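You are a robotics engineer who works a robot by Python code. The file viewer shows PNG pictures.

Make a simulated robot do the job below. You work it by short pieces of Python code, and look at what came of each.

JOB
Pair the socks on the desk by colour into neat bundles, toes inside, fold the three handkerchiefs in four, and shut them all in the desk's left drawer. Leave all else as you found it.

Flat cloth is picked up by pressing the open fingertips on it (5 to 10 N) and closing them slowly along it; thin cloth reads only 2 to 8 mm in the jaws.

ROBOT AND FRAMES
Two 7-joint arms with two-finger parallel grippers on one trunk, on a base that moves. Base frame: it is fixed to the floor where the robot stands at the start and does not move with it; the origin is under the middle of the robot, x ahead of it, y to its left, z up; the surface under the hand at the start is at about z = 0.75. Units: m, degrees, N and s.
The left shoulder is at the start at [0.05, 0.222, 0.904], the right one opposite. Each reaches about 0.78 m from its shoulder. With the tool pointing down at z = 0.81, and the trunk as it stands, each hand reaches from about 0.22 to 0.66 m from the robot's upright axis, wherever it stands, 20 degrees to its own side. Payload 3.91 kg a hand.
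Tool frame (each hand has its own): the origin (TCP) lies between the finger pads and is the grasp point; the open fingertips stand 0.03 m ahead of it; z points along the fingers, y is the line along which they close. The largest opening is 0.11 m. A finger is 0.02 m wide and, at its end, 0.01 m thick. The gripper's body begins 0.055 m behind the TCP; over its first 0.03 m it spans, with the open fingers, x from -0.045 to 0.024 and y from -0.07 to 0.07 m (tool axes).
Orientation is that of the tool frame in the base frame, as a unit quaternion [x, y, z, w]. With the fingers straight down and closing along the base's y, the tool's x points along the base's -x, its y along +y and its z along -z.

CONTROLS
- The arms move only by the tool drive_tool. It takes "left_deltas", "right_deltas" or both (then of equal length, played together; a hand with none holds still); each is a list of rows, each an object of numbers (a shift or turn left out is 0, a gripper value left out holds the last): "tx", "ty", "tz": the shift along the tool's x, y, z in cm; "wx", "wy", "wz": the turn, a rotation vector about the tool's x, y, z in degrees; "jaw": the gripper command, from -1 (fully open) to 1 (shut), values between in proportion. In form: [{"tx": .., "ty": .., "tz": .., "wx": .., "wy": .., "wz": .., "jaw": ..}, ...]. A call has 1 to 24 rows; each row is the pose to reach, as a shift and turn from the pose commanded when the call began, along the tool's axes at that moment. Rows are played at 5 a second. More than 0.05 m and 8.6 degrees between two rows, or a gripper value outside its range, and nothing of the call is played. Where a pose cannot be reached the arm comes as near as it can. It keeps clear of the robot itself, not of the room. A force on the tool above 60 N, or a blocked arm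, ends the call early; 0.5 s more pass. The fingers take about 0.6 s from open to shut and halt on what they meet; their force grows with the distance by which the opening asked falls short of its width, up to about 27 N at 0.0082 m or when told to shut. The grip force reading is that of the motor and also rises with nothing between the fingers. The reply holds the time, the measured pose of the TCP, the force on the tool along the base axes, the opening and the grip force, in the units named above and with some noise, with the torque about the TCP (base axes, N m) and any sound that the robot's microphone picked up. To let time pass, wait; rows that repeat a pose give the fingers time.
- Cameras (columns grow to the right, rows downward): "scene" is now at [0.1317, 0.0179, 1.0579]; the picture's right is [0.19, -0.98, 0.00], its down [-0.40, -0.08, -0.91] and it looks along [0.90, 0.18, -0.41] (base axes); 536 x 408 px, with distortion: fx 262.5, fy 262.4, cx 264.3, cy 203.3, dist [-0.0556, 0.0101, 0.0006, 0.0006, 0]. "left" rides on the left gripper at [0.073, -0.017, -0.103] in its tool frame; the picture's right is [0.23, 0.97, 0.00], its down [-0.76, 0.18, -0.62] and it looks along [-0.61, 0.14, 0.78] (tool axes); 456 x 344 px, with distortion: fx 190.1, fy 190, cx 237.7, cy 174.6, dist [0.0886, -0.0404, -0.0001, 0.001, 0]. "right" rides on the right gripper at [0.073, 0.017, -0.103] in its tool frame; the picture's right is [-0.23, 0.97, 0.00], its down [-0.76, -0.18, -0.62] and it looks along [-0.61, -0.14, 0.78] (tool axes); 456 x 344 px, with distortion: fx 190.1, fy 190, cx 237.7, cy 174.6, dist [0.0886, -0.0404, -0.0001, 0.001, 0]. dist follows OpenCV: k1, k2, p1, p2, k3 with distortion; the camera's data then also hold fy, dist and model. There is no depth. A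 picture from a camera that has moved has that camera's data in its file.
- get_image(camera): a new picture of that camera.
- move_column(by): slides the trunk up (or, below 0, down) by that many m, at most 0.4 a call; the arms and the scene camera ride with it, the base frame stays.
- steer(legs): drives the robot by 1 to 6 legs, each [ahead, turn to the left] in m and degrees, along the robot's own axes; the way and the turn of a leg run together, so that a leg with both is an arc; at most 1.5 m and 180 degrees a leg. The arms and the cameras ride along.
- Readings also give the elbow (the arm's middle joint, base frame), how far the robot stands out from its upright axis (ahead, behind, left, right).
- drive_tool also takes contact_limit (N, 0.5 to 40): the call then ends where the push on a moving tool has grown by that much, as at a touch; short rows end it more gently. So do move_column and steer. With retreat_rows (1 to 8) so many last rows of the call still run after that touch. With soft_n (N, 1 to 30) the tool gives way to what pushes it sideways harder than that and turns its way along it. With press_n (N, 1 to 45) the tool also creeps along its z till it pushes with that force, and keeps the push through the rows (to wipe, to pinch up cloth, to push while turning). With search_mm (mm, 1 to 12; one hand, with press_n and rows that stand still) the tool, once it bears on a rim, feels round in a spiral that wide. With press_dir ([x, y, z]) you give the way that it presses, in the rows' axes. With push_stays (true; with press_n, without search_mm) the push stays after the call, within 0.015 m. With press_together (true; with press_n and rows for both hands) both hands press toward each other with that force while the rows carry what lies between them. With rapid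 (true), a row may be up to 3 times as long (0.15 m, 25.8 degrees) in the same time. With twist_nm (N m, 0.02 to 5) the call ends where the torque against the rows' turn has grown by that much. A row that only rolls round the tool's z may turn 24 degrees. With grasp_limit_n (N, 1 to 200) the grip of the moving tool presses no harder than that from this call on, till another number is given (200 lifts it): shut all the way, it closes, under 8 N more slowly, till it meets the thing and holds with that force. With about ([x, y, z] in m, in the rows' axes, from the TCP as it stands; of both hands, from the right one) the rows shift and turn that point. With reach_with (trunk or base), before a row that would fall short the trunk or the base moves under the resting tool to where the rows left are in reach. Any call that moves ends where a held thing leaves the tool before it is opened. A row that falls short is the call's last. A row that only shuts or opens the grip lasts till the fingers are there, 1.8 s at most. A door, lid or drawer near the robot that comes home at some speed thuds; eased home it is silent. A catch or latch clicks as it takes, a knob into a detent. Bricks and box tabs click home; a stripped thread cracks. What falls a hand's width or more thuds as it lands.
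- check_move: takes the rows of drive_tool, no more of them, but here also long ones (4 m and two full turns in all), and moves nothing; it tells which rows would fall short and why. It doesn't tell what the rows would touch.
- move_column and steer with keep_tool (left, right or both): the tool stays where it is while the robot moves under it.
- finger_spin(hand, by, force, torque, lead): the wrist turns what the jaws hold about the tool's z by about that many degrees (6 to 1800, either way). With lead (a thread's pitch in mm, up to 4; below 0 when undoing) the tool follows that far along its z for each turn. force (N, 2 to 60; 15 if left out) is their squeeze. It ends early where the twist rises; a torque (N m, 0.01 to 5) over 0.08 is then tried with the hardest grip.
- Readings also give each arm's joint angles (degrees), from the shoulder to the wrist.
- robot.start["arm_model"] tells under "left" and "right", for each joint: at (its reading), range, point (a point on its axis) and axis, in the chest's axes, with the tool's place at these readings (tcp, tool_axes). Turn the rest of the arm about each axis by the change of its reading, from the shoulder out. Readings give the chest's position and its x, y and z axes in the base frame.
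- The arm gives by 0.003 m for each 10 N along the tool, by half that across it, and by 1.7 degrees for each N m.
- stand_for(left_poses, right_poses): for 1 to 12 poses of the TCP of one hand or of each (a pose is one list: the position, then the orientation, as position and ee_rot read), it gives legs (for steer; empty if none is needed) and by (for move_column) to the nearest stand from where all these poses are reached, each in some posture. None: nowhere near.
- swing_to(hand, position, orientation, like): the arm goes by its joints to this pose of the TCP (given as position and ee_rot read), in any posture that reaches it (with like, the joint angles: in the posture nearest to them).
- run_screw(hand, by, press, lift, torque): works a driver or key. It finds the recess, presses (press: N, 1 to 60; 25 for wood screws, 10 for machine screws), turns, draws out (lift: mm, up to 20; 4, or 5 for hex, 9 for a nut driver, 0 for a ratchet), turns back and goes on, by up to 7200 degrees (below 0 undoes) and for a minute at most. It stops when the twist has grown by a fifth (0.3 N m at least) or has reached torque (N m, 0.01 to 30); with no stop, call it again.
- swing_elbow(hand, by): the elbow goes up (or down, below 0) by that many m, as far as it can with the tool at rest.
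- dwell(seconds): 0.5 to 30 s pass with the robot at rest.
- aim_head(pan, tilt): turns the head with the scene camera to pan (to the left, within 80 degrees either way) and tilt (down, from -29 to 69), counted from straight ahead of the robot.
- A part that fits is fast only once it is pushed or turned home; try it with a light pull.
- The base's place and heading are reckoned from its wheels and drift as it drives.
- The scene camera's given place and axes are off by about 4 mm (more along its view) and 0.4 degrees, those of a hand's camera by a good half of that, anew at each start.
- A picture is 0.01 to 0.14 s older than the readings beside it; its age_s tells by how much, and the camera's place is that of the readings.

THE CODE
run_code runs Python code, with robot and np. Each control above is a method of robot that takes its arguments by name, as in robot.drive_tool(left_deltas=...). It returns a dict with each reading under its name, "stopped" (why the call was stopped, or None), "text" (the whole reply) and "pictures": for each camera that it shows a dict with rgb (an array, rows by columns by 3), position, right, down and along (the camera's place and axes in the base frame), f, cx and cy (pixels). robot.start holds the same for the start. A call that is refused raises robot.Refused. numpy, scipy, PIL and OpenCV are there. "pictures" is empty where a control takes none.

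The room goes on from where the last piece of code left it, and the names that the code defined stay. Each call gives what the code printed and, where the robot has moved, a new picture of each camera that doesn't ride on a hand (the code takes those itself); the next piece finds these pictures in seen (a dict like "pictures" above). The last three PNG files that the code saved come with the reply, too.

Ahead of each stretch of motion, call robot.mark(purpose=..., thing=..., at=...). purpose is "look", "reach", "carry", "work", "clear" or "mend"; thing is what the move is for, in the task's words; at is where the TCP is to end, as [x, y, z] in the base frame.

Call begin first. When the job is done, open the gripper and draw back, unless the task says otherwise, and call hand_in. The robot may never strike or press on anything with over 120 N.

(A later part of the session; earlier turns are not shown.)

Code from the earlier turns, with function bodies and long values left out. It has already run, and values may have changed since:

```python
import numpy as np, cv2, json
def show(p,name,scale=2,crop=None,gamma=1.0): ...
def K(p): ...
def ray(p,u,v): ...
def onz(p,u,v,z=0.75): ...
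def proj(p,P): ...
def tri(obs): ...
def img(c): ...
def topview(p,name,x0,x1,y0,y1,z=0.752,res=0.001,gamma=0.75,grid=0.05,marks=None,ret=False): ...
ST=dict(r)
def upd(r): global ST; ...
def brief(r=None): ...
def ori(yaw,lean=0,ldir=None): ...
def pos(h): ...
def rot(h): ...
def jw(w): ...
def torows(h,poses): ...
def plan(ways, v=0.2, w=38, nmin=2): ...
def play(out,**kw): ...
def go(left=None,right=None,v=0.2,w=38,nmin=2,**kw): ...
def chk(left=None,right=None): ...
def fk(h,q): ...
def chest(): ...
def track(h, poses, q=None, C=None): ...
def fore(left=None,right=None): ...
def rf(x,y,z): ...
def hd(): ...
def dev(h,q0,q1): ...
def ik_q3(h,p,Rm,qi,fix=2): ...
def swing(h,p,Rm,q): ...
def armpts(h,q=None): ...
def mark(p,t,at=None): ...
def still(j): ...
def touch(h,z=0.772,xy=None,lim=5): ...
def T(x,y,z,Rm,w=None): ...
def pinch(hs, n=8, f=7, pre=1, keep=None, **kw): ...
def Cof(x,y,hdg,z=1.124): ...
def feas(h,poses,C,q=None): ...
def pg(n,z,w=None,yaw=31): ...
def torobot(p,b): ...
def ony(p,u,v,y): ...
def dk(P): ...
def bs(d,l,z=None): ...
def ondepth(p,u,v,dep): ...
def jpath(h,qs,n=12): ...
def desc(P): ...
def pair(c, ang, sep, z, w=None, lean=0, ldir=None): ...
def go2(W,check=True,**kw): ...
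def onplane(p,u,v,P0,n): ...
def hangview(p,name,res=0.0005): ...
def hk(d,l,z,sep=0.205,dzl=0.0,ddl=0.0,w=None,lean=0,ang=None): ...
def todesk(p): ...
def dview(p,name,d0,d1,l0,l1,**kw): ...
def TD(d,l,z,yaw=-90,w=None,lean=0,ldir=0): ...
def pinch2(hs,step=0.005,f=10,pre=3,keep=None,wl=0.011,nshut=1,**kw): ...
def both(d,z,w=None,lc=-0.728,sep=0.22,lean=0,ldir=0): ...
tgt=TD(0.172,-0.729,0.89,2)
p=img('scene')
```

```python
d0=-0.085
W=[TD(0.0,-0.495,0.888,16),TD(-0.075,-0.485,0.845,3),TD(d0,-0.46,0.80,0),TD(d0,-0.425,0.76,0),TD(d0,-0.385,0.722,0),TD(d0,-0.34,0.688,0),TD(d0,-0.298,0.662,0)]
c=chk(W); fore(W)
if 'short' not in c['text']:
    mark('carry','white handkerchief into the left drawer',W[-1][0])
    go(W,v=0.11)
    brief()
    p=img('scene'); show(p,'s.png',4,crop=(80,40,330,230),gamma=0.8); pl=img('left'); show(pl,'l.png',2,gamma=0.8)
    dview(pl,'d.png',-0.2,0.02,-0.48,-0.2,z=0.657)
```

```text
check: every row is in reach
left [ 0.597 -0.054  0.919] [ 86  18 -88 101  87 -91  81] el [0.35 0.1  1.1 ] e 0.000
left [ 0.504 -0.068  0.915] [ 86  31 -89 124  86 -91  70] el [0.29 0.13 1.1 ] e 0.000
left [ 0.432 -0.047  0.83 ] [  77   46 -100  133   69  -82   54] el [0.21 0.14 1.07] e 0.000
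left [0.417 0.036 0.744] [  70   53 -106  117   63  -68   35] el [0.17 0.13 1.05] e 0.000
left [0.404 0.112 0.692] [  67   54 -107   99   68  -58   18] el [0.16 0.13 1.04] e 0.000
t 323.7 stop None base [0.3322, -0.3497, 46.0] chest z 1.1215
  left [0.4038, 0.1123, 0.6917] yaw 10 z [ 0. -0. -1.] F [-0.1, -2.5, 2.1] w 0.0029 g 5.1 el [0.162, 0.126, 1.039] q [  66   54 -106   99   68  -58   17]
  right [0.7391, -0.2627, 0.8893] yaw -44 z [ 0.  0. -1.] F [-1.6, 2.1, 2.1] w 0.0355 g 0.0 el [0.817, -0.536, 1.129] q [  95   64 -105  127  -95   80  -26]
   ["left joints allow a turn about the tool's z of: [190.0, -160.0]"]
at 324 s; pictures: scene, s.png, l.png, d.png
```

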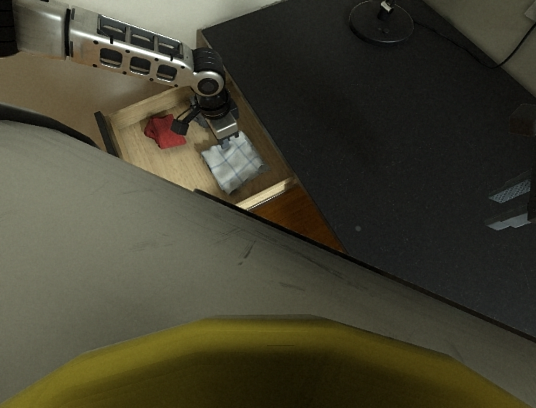

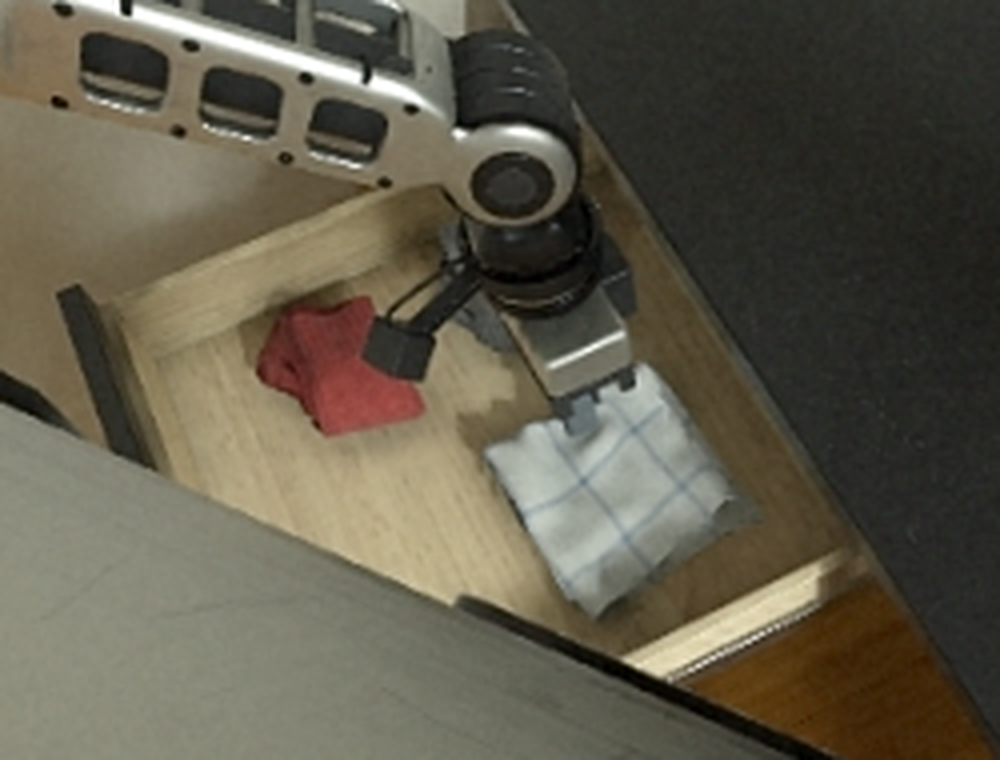

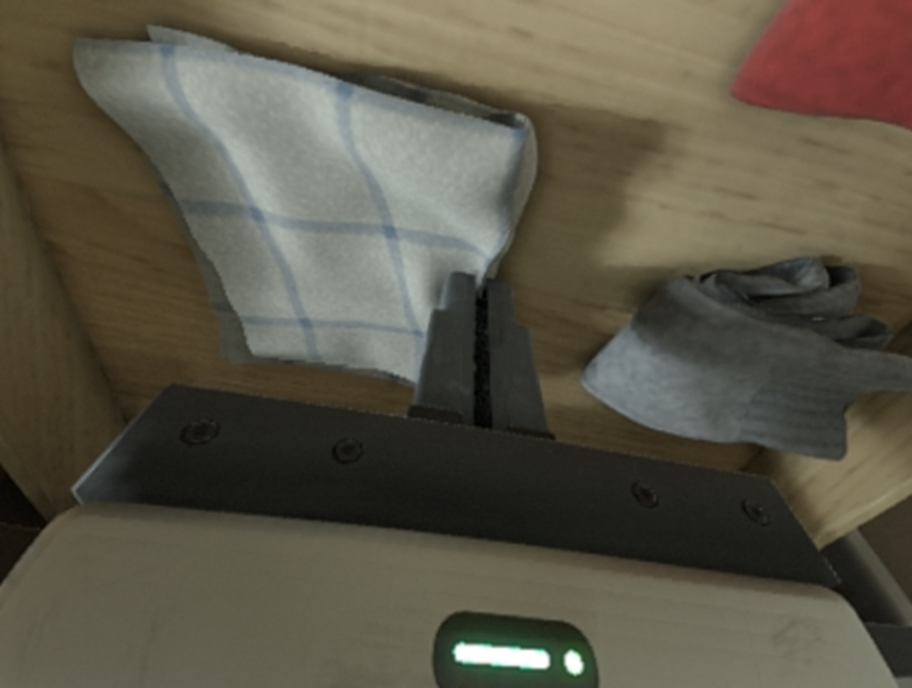

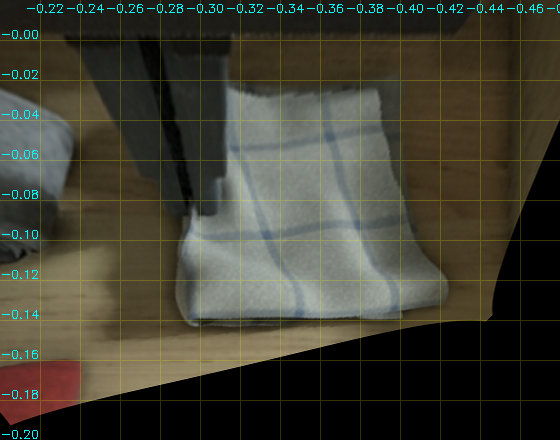

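```python
W=[TD(d0,-0.294,0.661,0,w=0.028),TD(d0,-0.27,0.661,0,w=0.028),TD(d0,-0.266,0.69,0,w=0.03),TD(-0.06,-0.30,0.80,0,w=0.036)]
c=chk(W)
mark('clear','white handkerchief',W[-1][0])
go(W[:1],nmin=3); go(W[1:],v=0.12)
brief()
p=img('scene'); show(p,'s.png',4,crop=(80,40,330,230),gamma=0.8); pl=img('left'); show(pl,'l.png',2,gamma=0.8)
dview(pl,'d.png',-0.2,0.02,-0.48,-0.1,z=0.657)
```

```text
check: every row is in reach
t 326.9 stop None base [0.3322, -0.3497, 46.0] chest z 1.1215
  left [0.4289, 0.1142, 0.8302] yaw 10 z [-0.    0.01 -1.  ] F [-1.4, 0.1, -0.2] w 0.0339 g 0.0 el [0.15, 0.134, 1.091] q [ 81  58 -99 111  79 -77  18]
  right [0.7391, -0.2627, 0.8893] yaw -44 z [ 0.  0. -1.] F [-1.7, 2.1, 2.1] w 0.0355 g 0.0 el [0.817, -0.536, 1.129] q [  95   64 -105  127  -95   80  -26]
   ["left joints allow a turn about the tool's z of: [190.0, -150.0]"]
at 327 s; pictures: scene, s.png, l.png, d.png
```

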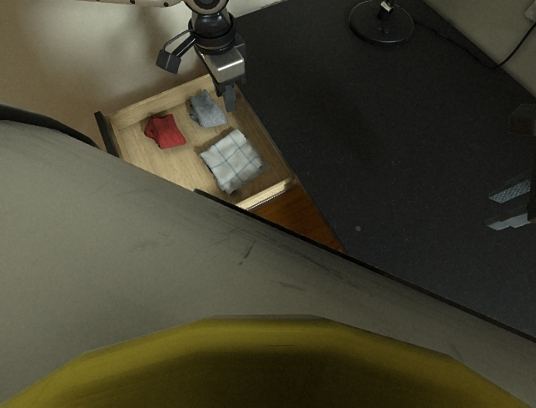

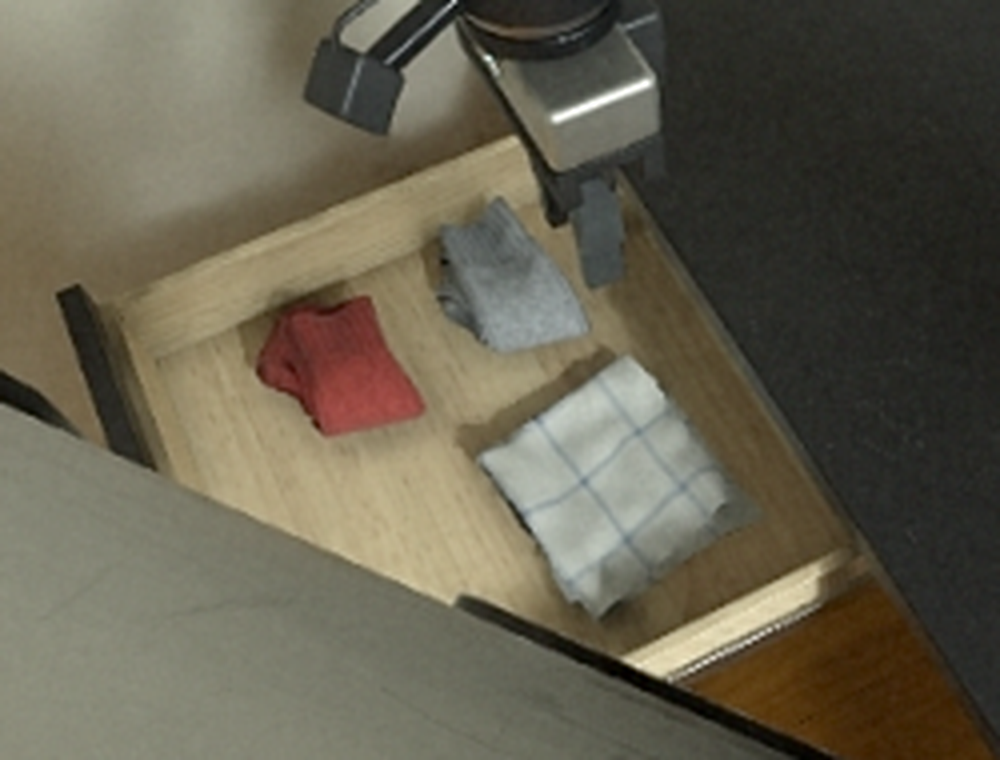

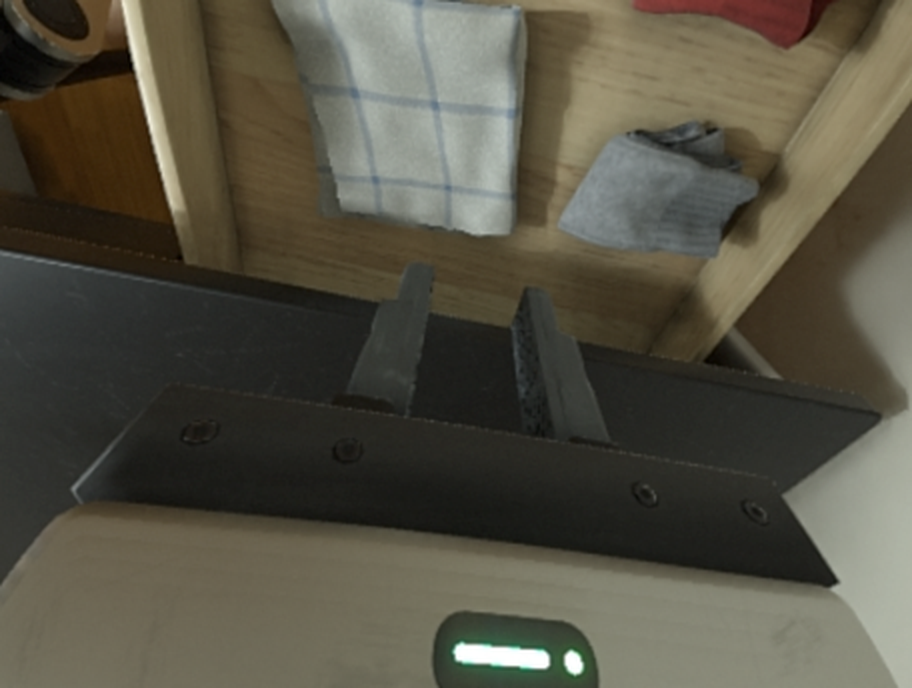

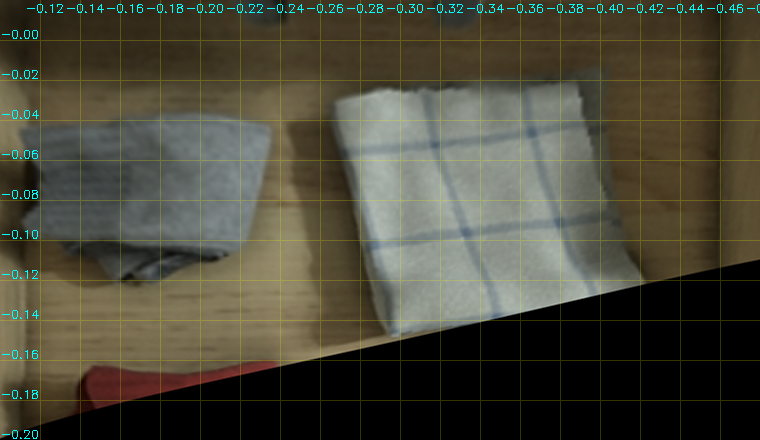

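```python
mark('reach','blue handkerchief on the side stand',(0.82,-0.56,0.85))
upd(robot.steer(legs=[[0,-59.5]]))
upd(robot.aim_head(pan=-8,tilt=45))
brief()
p=img('scene');show(p,'s.png',2,gamma=0.8); pr=img('right'); show(pr,'r.png',2,gamma=0.8)
dview(p,'d.png',0.12,0.66,-1.28,-0.92,z=0.753)
```

```text
t 331.4 stop None base [0.3292, -0.3485, -13.2] chest z 1.1215
  left [0.7785, -0.1925, 0.8298] yaw -50 z [ 0.    0.01 -1.  ] F [-0.5, 0.5, -0.5] w 0.0339 g 0.0 el [0.652, 0.057, 1.0911] q [ 81  58 -99 111  79 -76  18]
  right [0.6141, -0.6522, 0.8894] yaw -103 z [ 0. -0. -1.] F [0.5, 0.8, 1.2] w 0.0355 g 0.0 el [0.42, -0.86, 1.129] q [  95   64 -105  127  -95   80  -26]
at 331 s; pictures: scene, s.png, r.png, d.png
```

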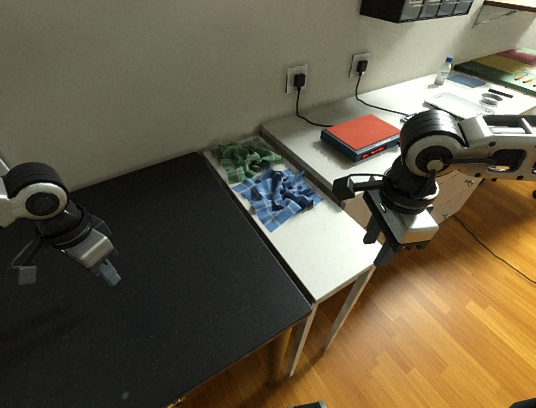

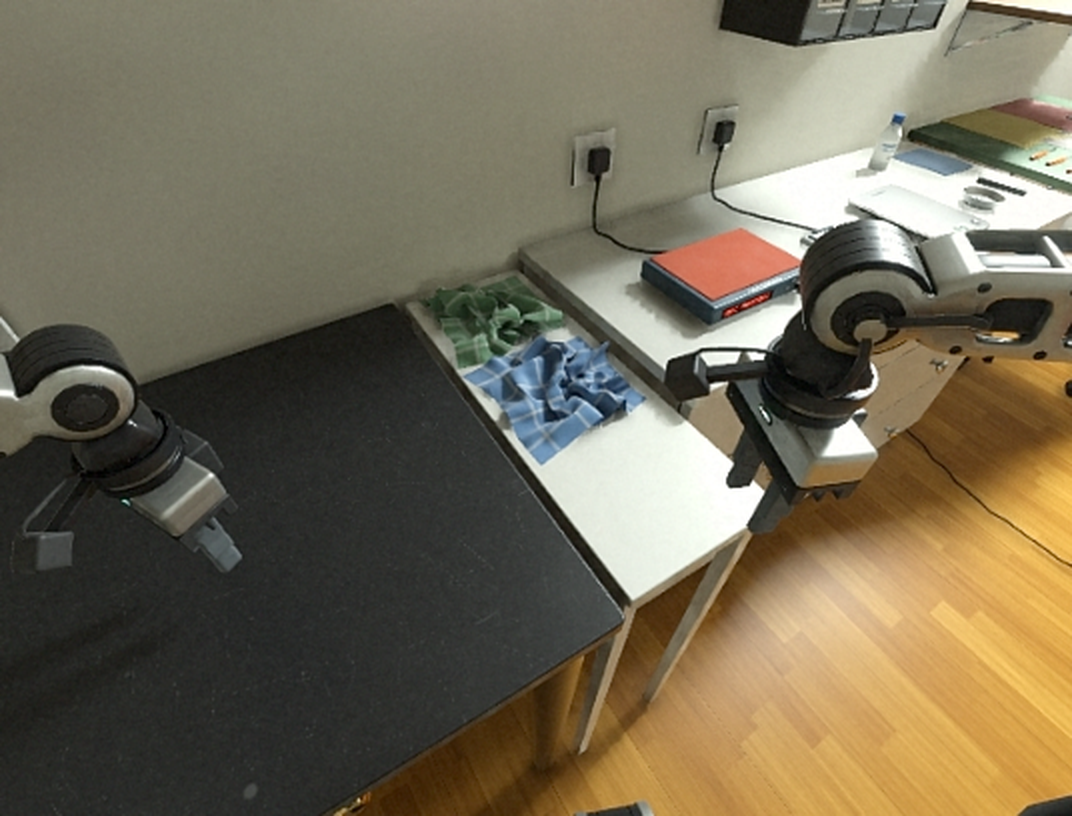

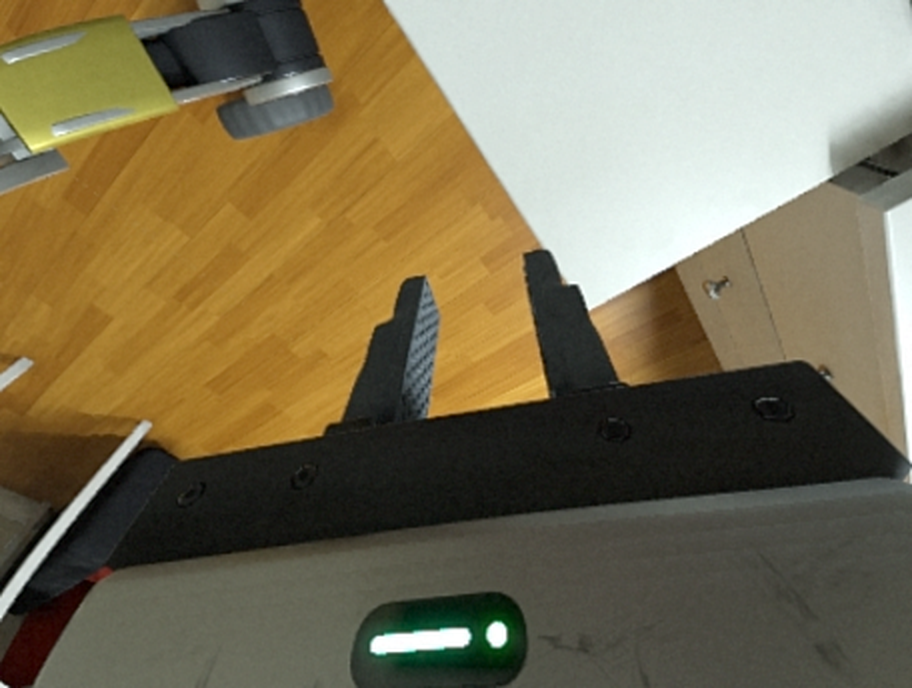

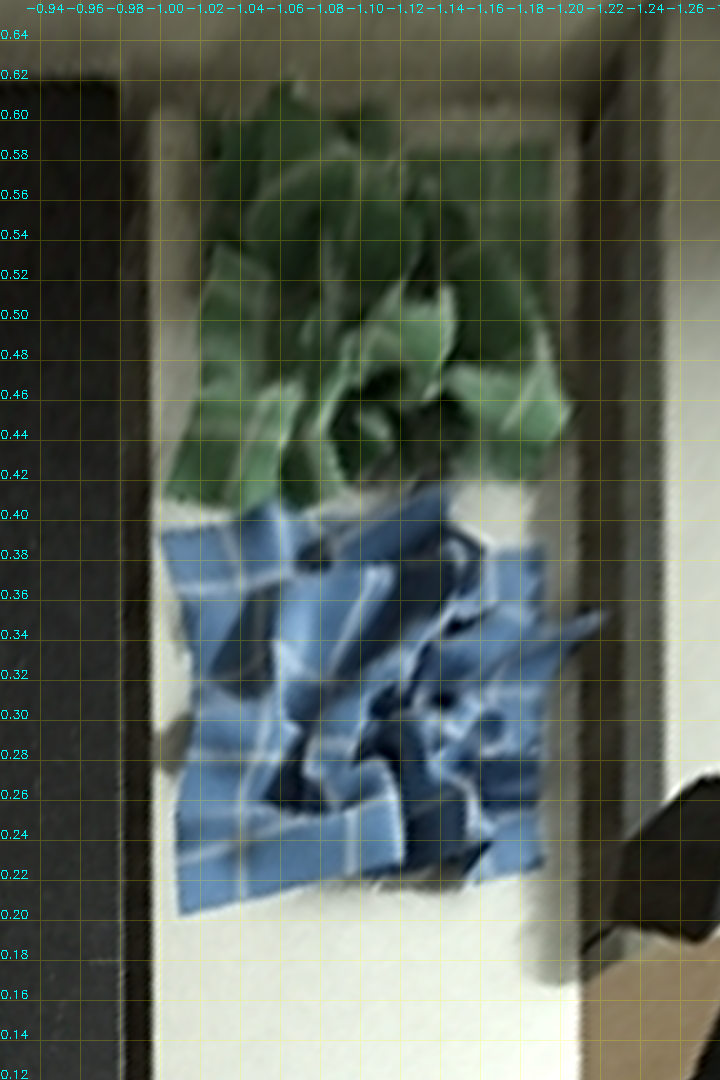

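```python
bx,by,bh=ST['robot x, y, heading']
def torf(P):
    bx,by,bh=ST['robot x, y, heading'];a=np.radians(bh);d=np.array(P[:2])-[bx,by]
    return np.round([d[0]*np.cos(a)+d[1]*np.sin(a),-d[0]*np.sin(a)+d[1]*np.cos(a)],3)
for z in (0.0,0.06,0.12): print('wheel',z,torf(onz(pr,330/2,95/2,z)),torf(onz(pr,222/2,120/2,z)))
print('knee',[ (z,torf(onz(p,645/2,805/2,z))) for z in (0.1,0.3,0.45)])
print('desk leg foot',torf(onz(p,543/2,768/2,0)),dk(onz(p,543/2,768/2,0)),'stand feet',torf(onz(p,583/2,752/2,0)),torf(onz(p,650/2,702/2,0)))
L=[TD(0.20,-0.99,0.83),TD(0.226,-1.026,0.756)];Rr=[TD(0.22,-1.185,0.85),TD(0.25,-1.182,0.756)]
chk(L,Rr);fore(L,Rr)
print(ST['text'])
show(img('left'),'l.png',2,gamma=0.7)
```

```text
wheel 0.0 [ 0.042 -0.181] [-0.208 -0.173]
wheel 0.06 [ 0.062 -0.18 ] [-0.173 -0.172]
wheel 0.12 [ 0.081 -0.178] [-0.139 -0.171]
knee [(0.1, array([ 0.233, -0.233])), (0.3, array([ 0.214, -0.194])), (0.45, array([ 0.2  , -0.164]))]
desk leg foot [ 0.332 -0.066] [ 0.0416 -0.9305] stand feet [ 0.349 -0.152] [ 0.421 -0.315]
check: left hand would fall short: row 14 (row 14: joint 2 at its end (1 is at the shoulder); short by 0.009 m and 0.0 degrees; the last pose is in reach with the trunk moved by -0.05 m; with reach_with the robot looks for a place from which the rows are in reach)
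left [ 0.779 -0.215  0.834] [ 81  55 -98 110  79 -78  19] el [0.67 0.04 1.09] e 0.000
left [ 0.782 -0.344  0.851] [ 83  32 -96  99  82 -82  21] el [ 0.72 -0.07  1.09] e 0.000
left [ 0.79  -0.446  0.859] [ 83  12 -95  80  85 -83  12] el [ 0.73 -0.17  1.09] e 0.000
left [ 0.802 -0.514  0.86 ] [ 83  -3 -94  59  86 -83  -3] el [ 0.71 -0.24  1.08] e 0.000
left [ 0.835 -0.551  0.786] [ 73 -23 -91  12  80 -76 -29] el [ 0.65 -0.33  1.05] e 0.031
right [ 0.63  -0.658  0.889] [  95   62 -105  124  -94   80  -29] el [ 0.43 -0.86  1.13] e 0.000
right [ 0.722 -0.685  0.889] [  94   51 -103  100  -89   80  -49] el [ 0.48 -0.83  1.13] e 0.000
right [ 0.798 -0.703  0.886] [  92   39 -102   76  -86   80  -68] el [ 0.53 -0.8   1.12] e 0.000
right [ 0.851 -0.709  0.881] [  89   28 -100   55  -84   81  -86] el [ 0.57 -0.75  1.11] e 0.000
right [ 0.886 -0.701  0.786] [  77    6  -99   13  -83   75 -106] el [ 0.61 -0.65  1.05] e 0.000
time: 331.4
left_position: [0.7785, -0.1925, 0.8298]
left_ee_rot: [0.419, 0.908, 0.003, 0.0]
left_ft_force: [-0.5, 0.5, -0.5]
left_wrist_torque: [-0.13, -0.19, -0.02]
left_grip_width: 0.0339
left_finger_force: 0.0
left_joint angles: [80.8, 58.5, -98.7, 111.1, 79.1, -76.5, 17.8]
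left_elbow: [0.652, 0.057, 1.0911]
right_position: [0.6141, -0.6522, 0.8894]
right_ee_rot: [0.784, 0.62, 0.0, 0.001]
right_ft_force: [0.5, 0.8, 1.2]
right_wrist_torque: [-0.19, 0.13, 0.07]
right_grip_width: 0.0355
right_finger_force: 0.0
right_joint angles: [94.9, 63.5, -104.9, 127.4, -94.8, 80.3, -25.7]
right_elbow: [0.42, -0.86, 1.129]
trunk travel left (down, up): [-0.364, 0.119]
robot x, y, heading: [0.3292, -0.3485, -13.2]
stands out: [0.45, 0.29, 0.53, 0.54]
chest position: [0.3331, -0.3473, 1.1215]
chest axes: [[0.9742, -0.2256, 0.0], [0.2256, 0.9742, 0.0], [0.0, 0.0, 1.0]]
head pan, tilt: [-8.0, 45.1]
at 331 s; pictures: scene, l.png
```

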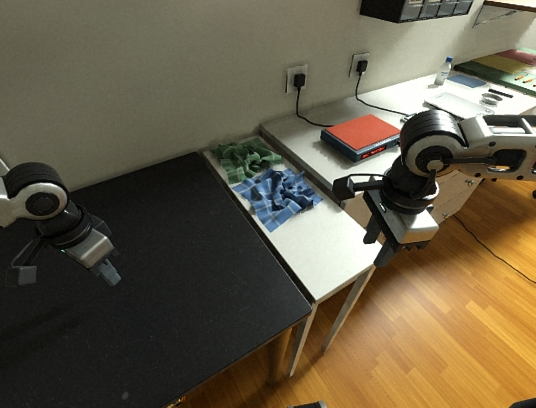

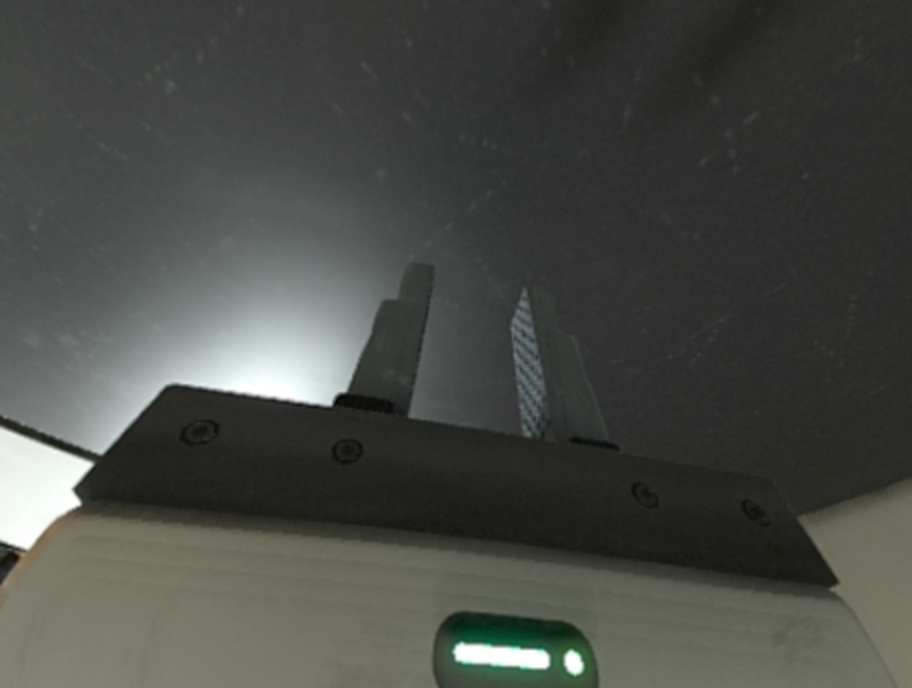

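```python
L=[TD(0.20,-0.86,0.835,-78,w=0.037),TD(0.222,-1.015,0.825,-90,w=0.037)];Rr=[TD(0.17,-1.20,0.865,-100,w=0.037),TD(0.24,-1.19,0.835,-90,w=0.037)]
mark('reach','blue handkerchief, two near corners',L[-1][0])
upd(robot.steer(legs=[[0.045,-5]]));brief()
c=chk(L+[TD(0.226,-1.026,0.756)],Rr+[TD(0.25,-1.182,0.756)]);fore(L,Rr)
if 'short' not in c['text'] and not ST['stopped']:
    go(L,Rr,v=0.18);brief()
    p=img('scene');show(p,'s.png',2,gamma=0.8)
    pl=img('left');pr=img('right')
    dview(pl,'dl.png',0.16,0.42,-1.24,-0.96,z=0.753,res=0.0004);dview(pr,'dr.png',0.16,0.42,-1.24,-0.96,z=0.753,res=0.0004)
```

```text
t 333.5 stop stopped in leg 1: the robot was blocked (the scanner: something stands in the base's way); the commanded pose is now the measured one base [0.336, -0.3503, -13.5] chest z 1.1215
  left [0.7835, -0.1967, 0.8298] yaw -50 z [ 0.    0.01 -1.  ] F [-0.9, 0.6, -0.1] w 0.0339 g 0.1 el [0.659, 0.053, 1.091] q [ 81  58 -99 111  79 -76  18]
  right [0.6158, -0.6551, 0.8894] yaw -104 z [ 0. -0. -1.] F [0.7, 1.0, 1.5] w 0.0355 g 0.1 el [0.42, -0.862, 1.129] q [  95   64 -105  127  -95   80  -26]
   ['stops so far: 1', "stopped in leg 1: the robot was blocked (the scanner: something stands in the base's way); the commanded pose is now the measured one"]
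check: every row is in reach
left [ 0.783 -0.213  0.835] [ 81  56 -98 111  80 -78  18] el [0.67 0.04 1.09] e 0.000
left [ 0.782 -0.278  0.852] [ 83  45 -97 108  82 -81  20] el [ 0.7  -0.01  1.09] e 0.000
left [ 0.781 -0.386  0.865] [ 84  25 -95  95  84 -83  16] el [ 0.73 -0.1   1.09] e 0.000
left [ 0.794 -0.458  0.864] [ 84  11 -94  78  85 -83   8] el [ 0.73 -0.18  1.09] e 0.000
left [ 0.83  -0.541  0.855] [ 82 -12 -94  40  87 -83 -14] el [ 0.7  -0.29  1.08] e 0.000
right [ 0.636 -0.666  0.891] [  95   62 -104  122  -93   80  -31] el [ 0.43 -0.86  1.13] e 0.000
right [ 0.713 -0.704  0.894] [  95   54 -103  101  -89   80  -49] el [ 0.47 -0.84  1.13] e 0.000
right [ 0.806 -0.732  0.895] [  92   39 -101   72  -85   81  -71] el [ 0.53 -0.8   1.13] e 0.000
right [ 0.847 -0.73   0.888] [  90   30 -101   56  -84   81  -83] el [ 0.56 -0.77  1.12] e 0.000
right [ 0.877 -0.711  0.865] [  87   20 -100   40  -83   80  -93] el [ 0.59 -0.72  1.1 ] e 0.000
at 333 s; pictures: scene
```

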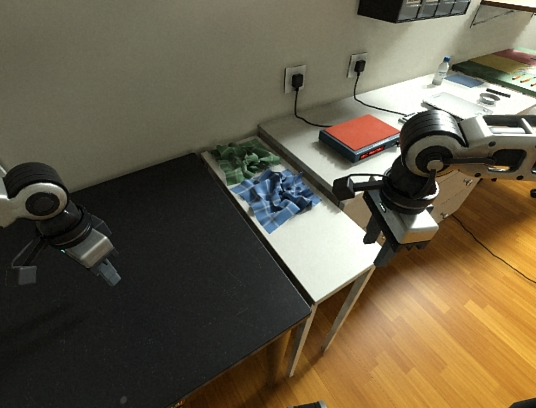

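```python
mark('reach','blue handkerchief, two near corners',L[-1][0])
go(L,Rr,v=0.18);brief()
p=img('scene');show(p,'s.png',2,gamma=0.8)
pl=img('left');pr=img('right')
dview(pl,'dl.png',0.16,0.42,-1.24,-0.96,z=0.753,res=0.0004);dview(pr,'dr.png',0.16,0.42,-1.24,-0.96,z=0.753,res=0.0004)
```

```text
t 336.3 stop None base [0.336, -0.3503, -13.5] chest z 1.1227
  left [0.8297, -0.5415, 0.8555] yaw -80 z [-0.  0. -1.] F [-1.4, 0.5, 1.1] w 0.0369 g 0.1 el [0.694, -0.29, 1.08] q [ 82 -12 -92  40  85 -84 -14]
  right [0.8773, -0.7108, 0.8647] yaw -80 z [-0.    0.01 -1.  ] F [-0.6, 0.3, 2.2] w 0.0355 g 0.1 el [0.593, -0.722, 1.101] q [  86   20 -100   40  -83   80  -94]
   ["left joints allow a turn about the tool's z of: [150.0, -180.0]", "right joints allow a turn about the tool's z of: [260.0, -70.0]", 'stops so far: 1']
at 336 s; pictures: scene, s.png, dl.png, dr.png
```

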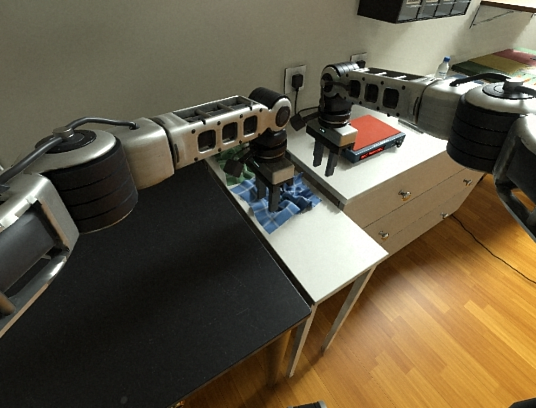

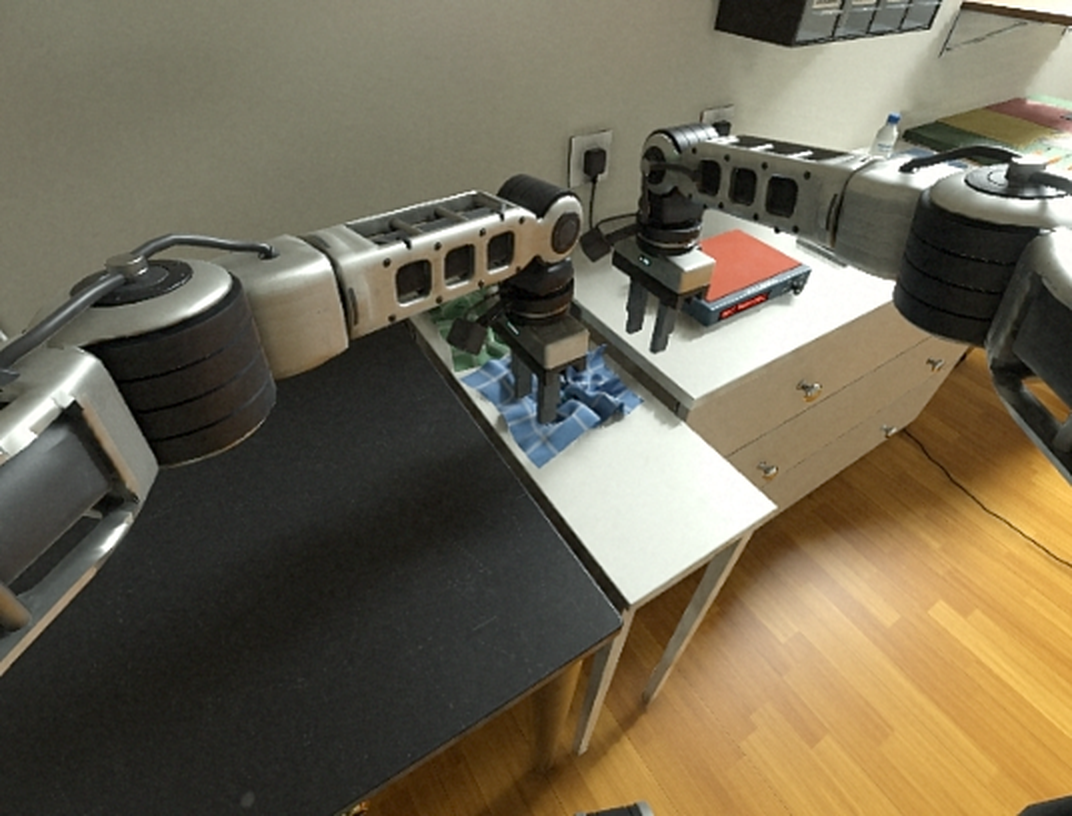

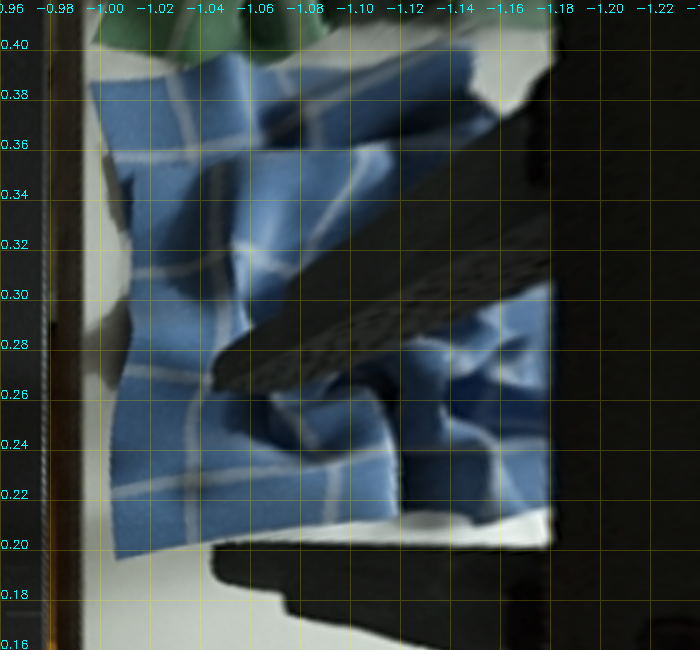

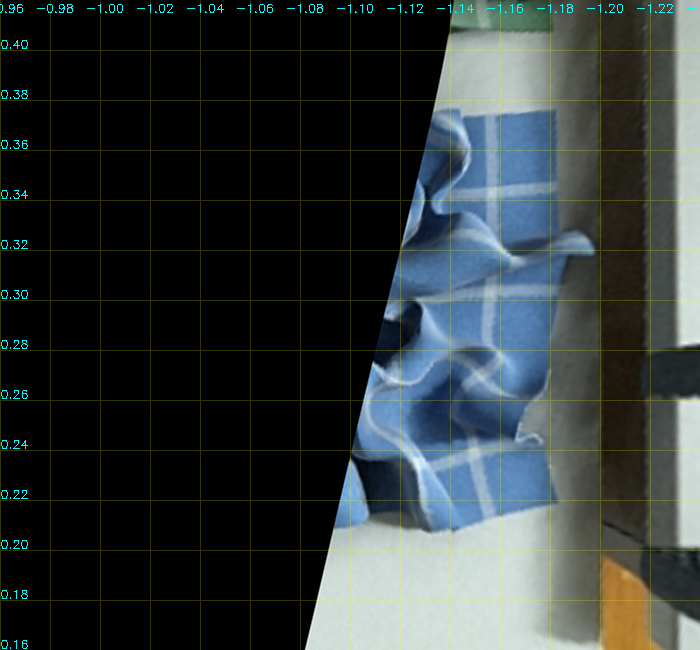

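```python
L=[TD(0.228,-1.016,0.785,-86,w=0.037),TD(0.228,-1.016,0.756,-86,w=0.037)];Rr=[TD(0.245,-1.167,0.79,-78,w=0.035),TD(0.245,-1.165,0.757,-78,w=0.035)]
c=chk(L,Rr)
if 'short' not in c['text']:
    mark('reach','blue handkerchief, two near corners',L[-1][0])
    go(L,Rr,v=0.08);brief()
    if not ST['stopped']:
        mark('work','pinch up the blue handkerchief',L[-1][0])
        pinch2(['left','right'],nshut=3);brief()
    show(img('left'),'l.png',2,gamma=0.8);show(img('right'),'r.png',2,gamma=0.8);show(img('scene'),'s.png',5,crop=(200,120,360,260),gamma=0.8)
```

```text
check: every row is in reach
t 338.0 stop None base [0.336, -0.3503, -13.5] chest z 1.1227
  left [0.8357, -0.541, 0.7859] yaw -77 z [-0. -0. -1.] F [-0.8, -0.5, 1.9] w 0.0369 g 0.1 el [0.668, -0.316, 1.044] q [ 74 -19 -93  24  82 -77 -20]
  right [0.8783, -0.6858, 0.7869] yaw -68 z [ 0. -0. -1.] F [-1.6, 2.1, 1.9] w 0.0355 g 0.1 el [0.601, -0.692, 1.059] q [  78   14 -101   32  -85   73 -106]
   ["left joints allow a turn about the tool's z of: [150.0, -190.0]", "right joints allow a turn about the tool's z of: [280.0, -60.0]", 'stops so far: 1']
t 350.8 stop None base [0.336, -0.3503, -13.5] chest z 1.1227
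  left [0.8364, -0.5412, 0.7814] yaw -76 z [ 0. -0. -1.] F [-1.2, 1.6, 9.6] w 0.0022 g 4.8 el [0.662, -0.322, 1.042] q [ 73 -20 -92  20  81 -76 -21]
  right [0.878, -0.6857, 0.7803] yaw -68 z [ 0.01 -0.   -1.  ] F [-1.1, 0.0, 9.9] w 0.0024 g 6.1 el [0.602, -0.688, 1.054] q [  77   13 -100   30  -85   72 -108]
   ["left joints allow a turn about the tool's z of: [150.0, -190.0]", "right joints allow a turn about the tool's z of: [280.0, -60.0]", 'stops so far: 1']
at 351 s; pictures: scene, l.png, r.png, s.png
```

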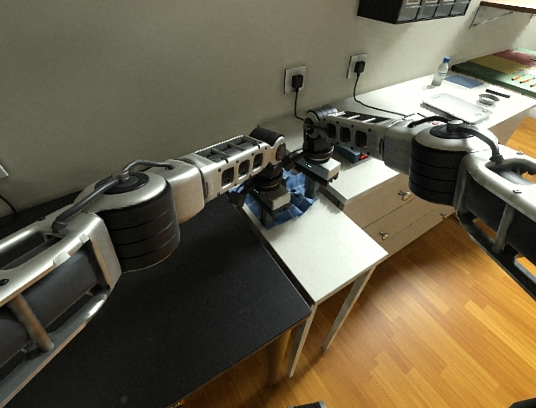

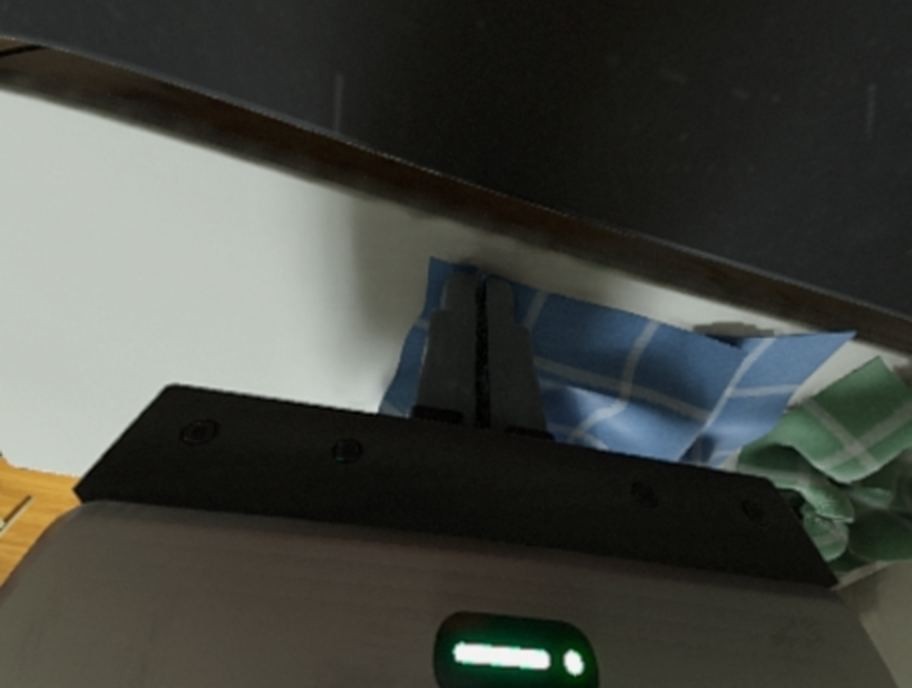

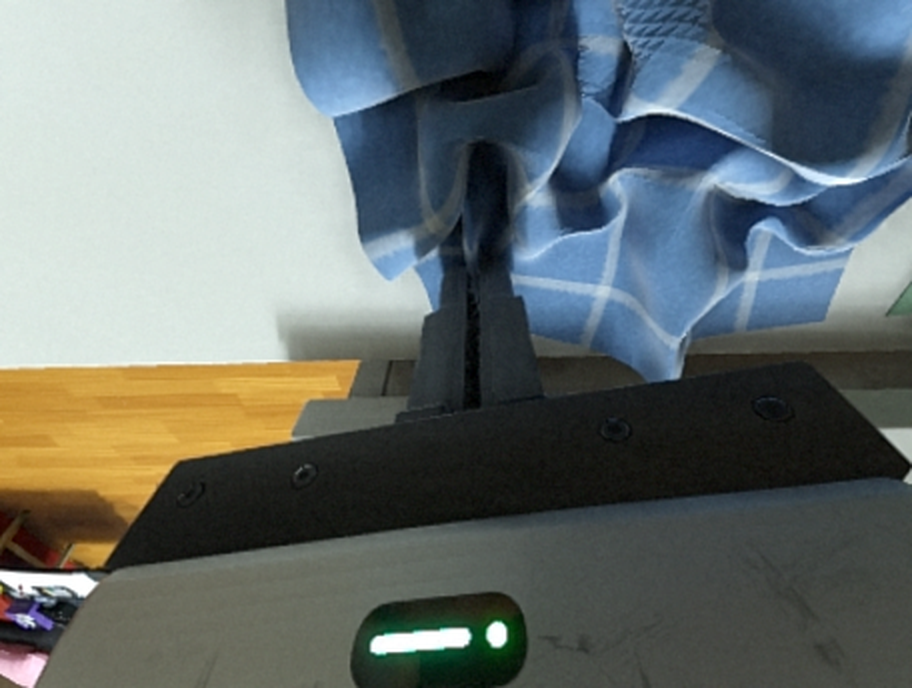

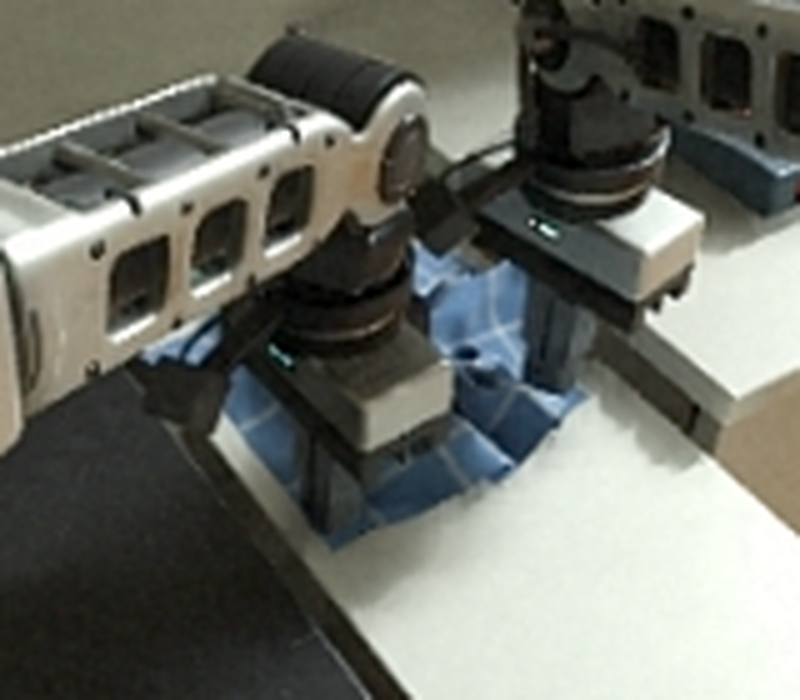

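```python
W=[pair((0.845,-0.598),13,0.175,0.80),pair((0.82,-0.56),6,0.20,0.88),pair((0.78,-0.50),-4,0.21,0.96),pair(rf(0.42,0,0),hd(),0.214,1.01)]
mark('carry','blue handkerchief, shaken out by two corners',W[-1][0][0])
fore([w[0] for w in W],[w[1] for w in W])
go2(W,v=0.14);brief()
p=img('scene');show(p,'s.png',2,gamma=0.8);hangview(p,'h.png')
```

```text
left [ 0.833 -0.532  0.797] [ 75 -13 -93  34  81 -78 -14] el [ 0.68 -0.29  1.05] e 0.000
left [ 0.819 -0.493  0.862] [ 81   2 -91  62  83 -85  -6] el [ 0.72 -0.22  1.08] e 0.000
left [ 0.805 -0.447  0.928] [ 87  13 -87  79  87 -92  -7] el [ 0.73 -0.17  1.11] e 0.000
left [ 0.788 -0.398  0.987] [ 92  22 -83  91  92 -98 -11] el [ 0.73 -0.12  1.14] e 0.000
left [ 0.769 -0.344  1.04 ] [  97   32  -79  101   99 -104  -19] el [ 0.72 -0.07  1.16] e 0.000
right [ 0.874 -0.685  0.797] [  79   16 -101   37  -85   73 -101] el [ 0.6  -0.7   1.07] e 0.000
right [ 0.853 -0.677  0.862] [  87   25 -101   57  -85   79  -82] el [ 0.58 -0.74  1.11] e 0.000
right [ 0.82  -0.65   0.928] [  95   31 -100   74  -84   84  -65] el [ 0.56 -0.77  1.14] e 0.000
right [ 0.776 -0.608  0.987] [102  34 -98  89 -80  89 -46] el [ 0.54 -0.78  1.18] e 0.000
right [ 0.719 -0.552  1.04 ] [110  33 -95 101 -72  93 -22] el [ 0.54 -0.77  1.21] e 0.000
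check: every row is in reach
t 354.2 stop None base [0.336, -0.3503, -13.5] chest z 1.1218
  left [0.7709, -0.3438, 1.0345] yaw -104 z [-0. -0. -1.] F [-0.2, -0.6, -0.1] w 0.0022 g 5.2 el [0.723, -0.066, 1.161] q [  98   32  -80  101  100 -102  -20]
  right [0.7204, -0.5519, 1.0359] yaw -103 z [-0.01 -0.   -1.  ] F [1.6, -0.3, 1.1] w 0.0022 g 6.3 el [0.54, -0.775, 1.204] q [109  33 -94 101 -73  94 -22]
   ["left joints allow a turn about the tool's z of: [150.0, -190.0]", "right joints allow a turn about the tool's z of: [220.0, -150.0]", 'stops so far: 1']
at 354 s; pictures: scene, s.png, h.png
```

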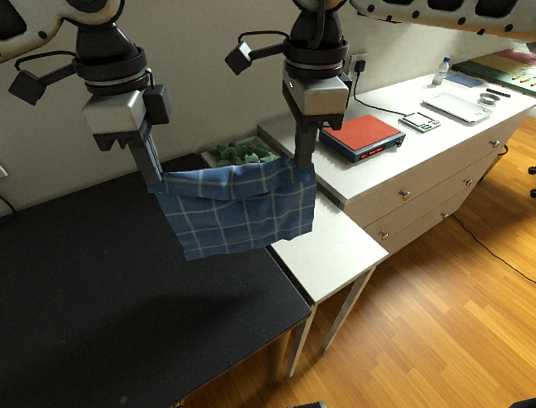

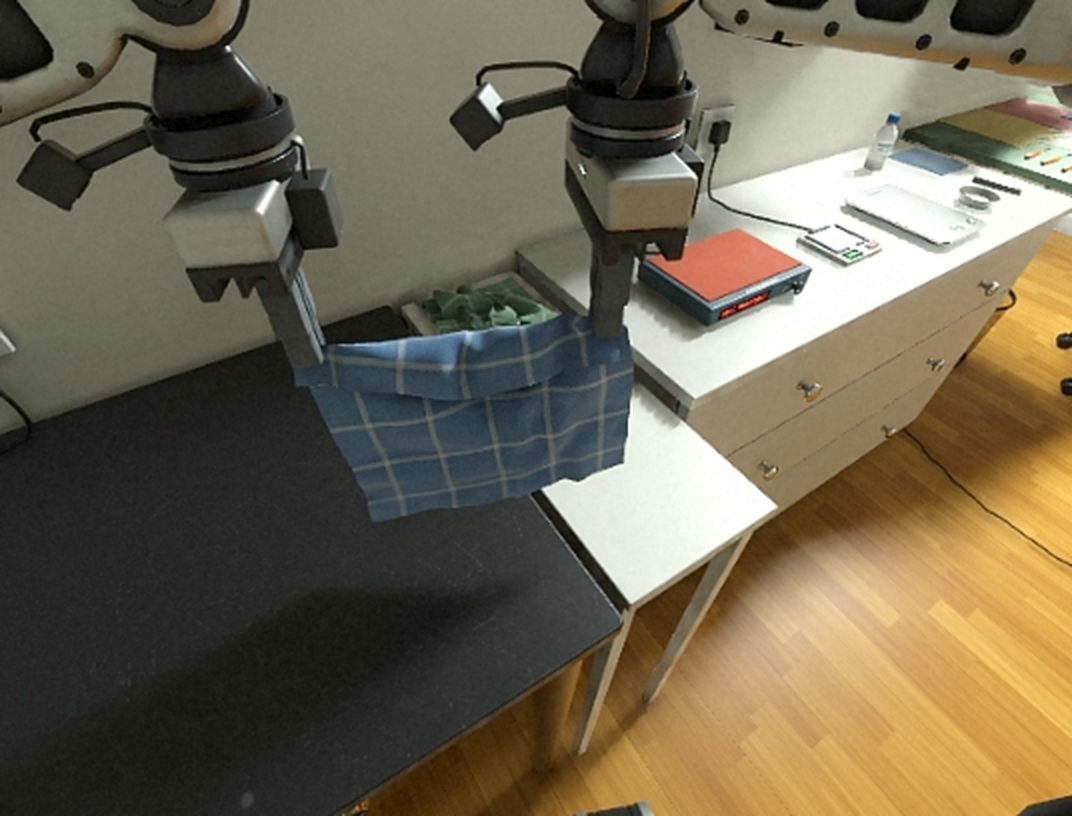

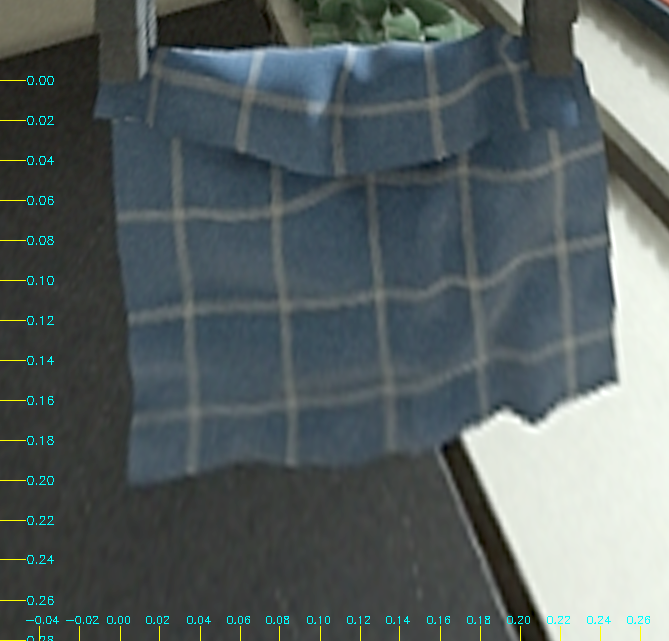

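```python
def hk2(d,z,dr=0.0,dz=0.0,lc=-0.735,sep=0.214,w=None): return TD(d,lc+sep/2,z,w=w),TD(d+dr,lc-sep/2,z+dz,w=w)
mark('carry','blue handkerchief, laid flat on the desk',TD(0.11,-0.63,0.76)[0])
upd(robot.steer(legs=[[0,23.5]]));upd(robot.aim_head(pan=0,tilt=55));brief();print(dk(ST['robot x, y, heading'][:2]))
W=[hk2(0.29,1.0,0,-0.02),hk2(0.345,0.965,0,-0.03),hk2(0.335,0.935,0,-0.03),hk2(0.27,0.875,0.005,-0.025),hk2(0.20,0.82,0.015,-0.015),hk2(0.14,0.78,0.025,-0.005),hk2(0.105,0.759,0.03,0)]
go2(W,v=0.14);brief()
p=img('scene');show(p,'s.png',2,gamma=0.8);dview(p,'d.png',0.02,0.4,-0.92,-0.55,gamma=0.6);show(img('right'),'r.png',2,gamma=0.7)
```

```text
t 357.5 stop None base [0.3345, -0.3502, 9.8] chest z 1.1218
  left [0.7335, -0.1725, 1.0343] yaw -81 z [-0. -0. -1.] F [-0.4, -0.3, -0.7] w 0.0022 g 4.9 el [0.58, 0.063, 1.16] q [  98   32  -80  101   99 -102  -20]
  right [0.77, -0.3836, 1.0358] yaw -80 z [-0.01 -0.01 -1.  ] F [0.4, 1.9, 2.3] w 0.0022 g 5.9 el [0.693, -0.66, 1.204] q [109  33 -94 101 -73  94 -22]
   ['stops so far: 1']
[-0.2329 -0.7417]
check: every row is in reach
t 361.8 stop None base [0.3345, -0.3502, 9.8] chest z 1.1215
  left [0.648, -0.1802, 0.7886] yaw -80 z [ 0.  0. -1.] F [0.7, -0.7, 2.3] w 0.0022 g 5.0 el [0.548, 0.084, 1.037] q [ 71  38 -98 118  67 -80  -7]
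  right [0.7143, -0.3852, 0.7893] yaw -80 z [-0.  0. -1.] F [-2.2, 0.3, 1.4] w 0.0024 g 5.7 el [0.705, -0.653, 1.088] q [  84   32 -112  111 -104   68   -8]
   ["left joints allow a turn about the tool's z of: [170.0, -200.0]", "right joints allow a turn about the tool's z of: [210.0, -160.0]", 'stops so far: 1']
at 362 s; pictures: scene, s.png, d.png, r.png
```

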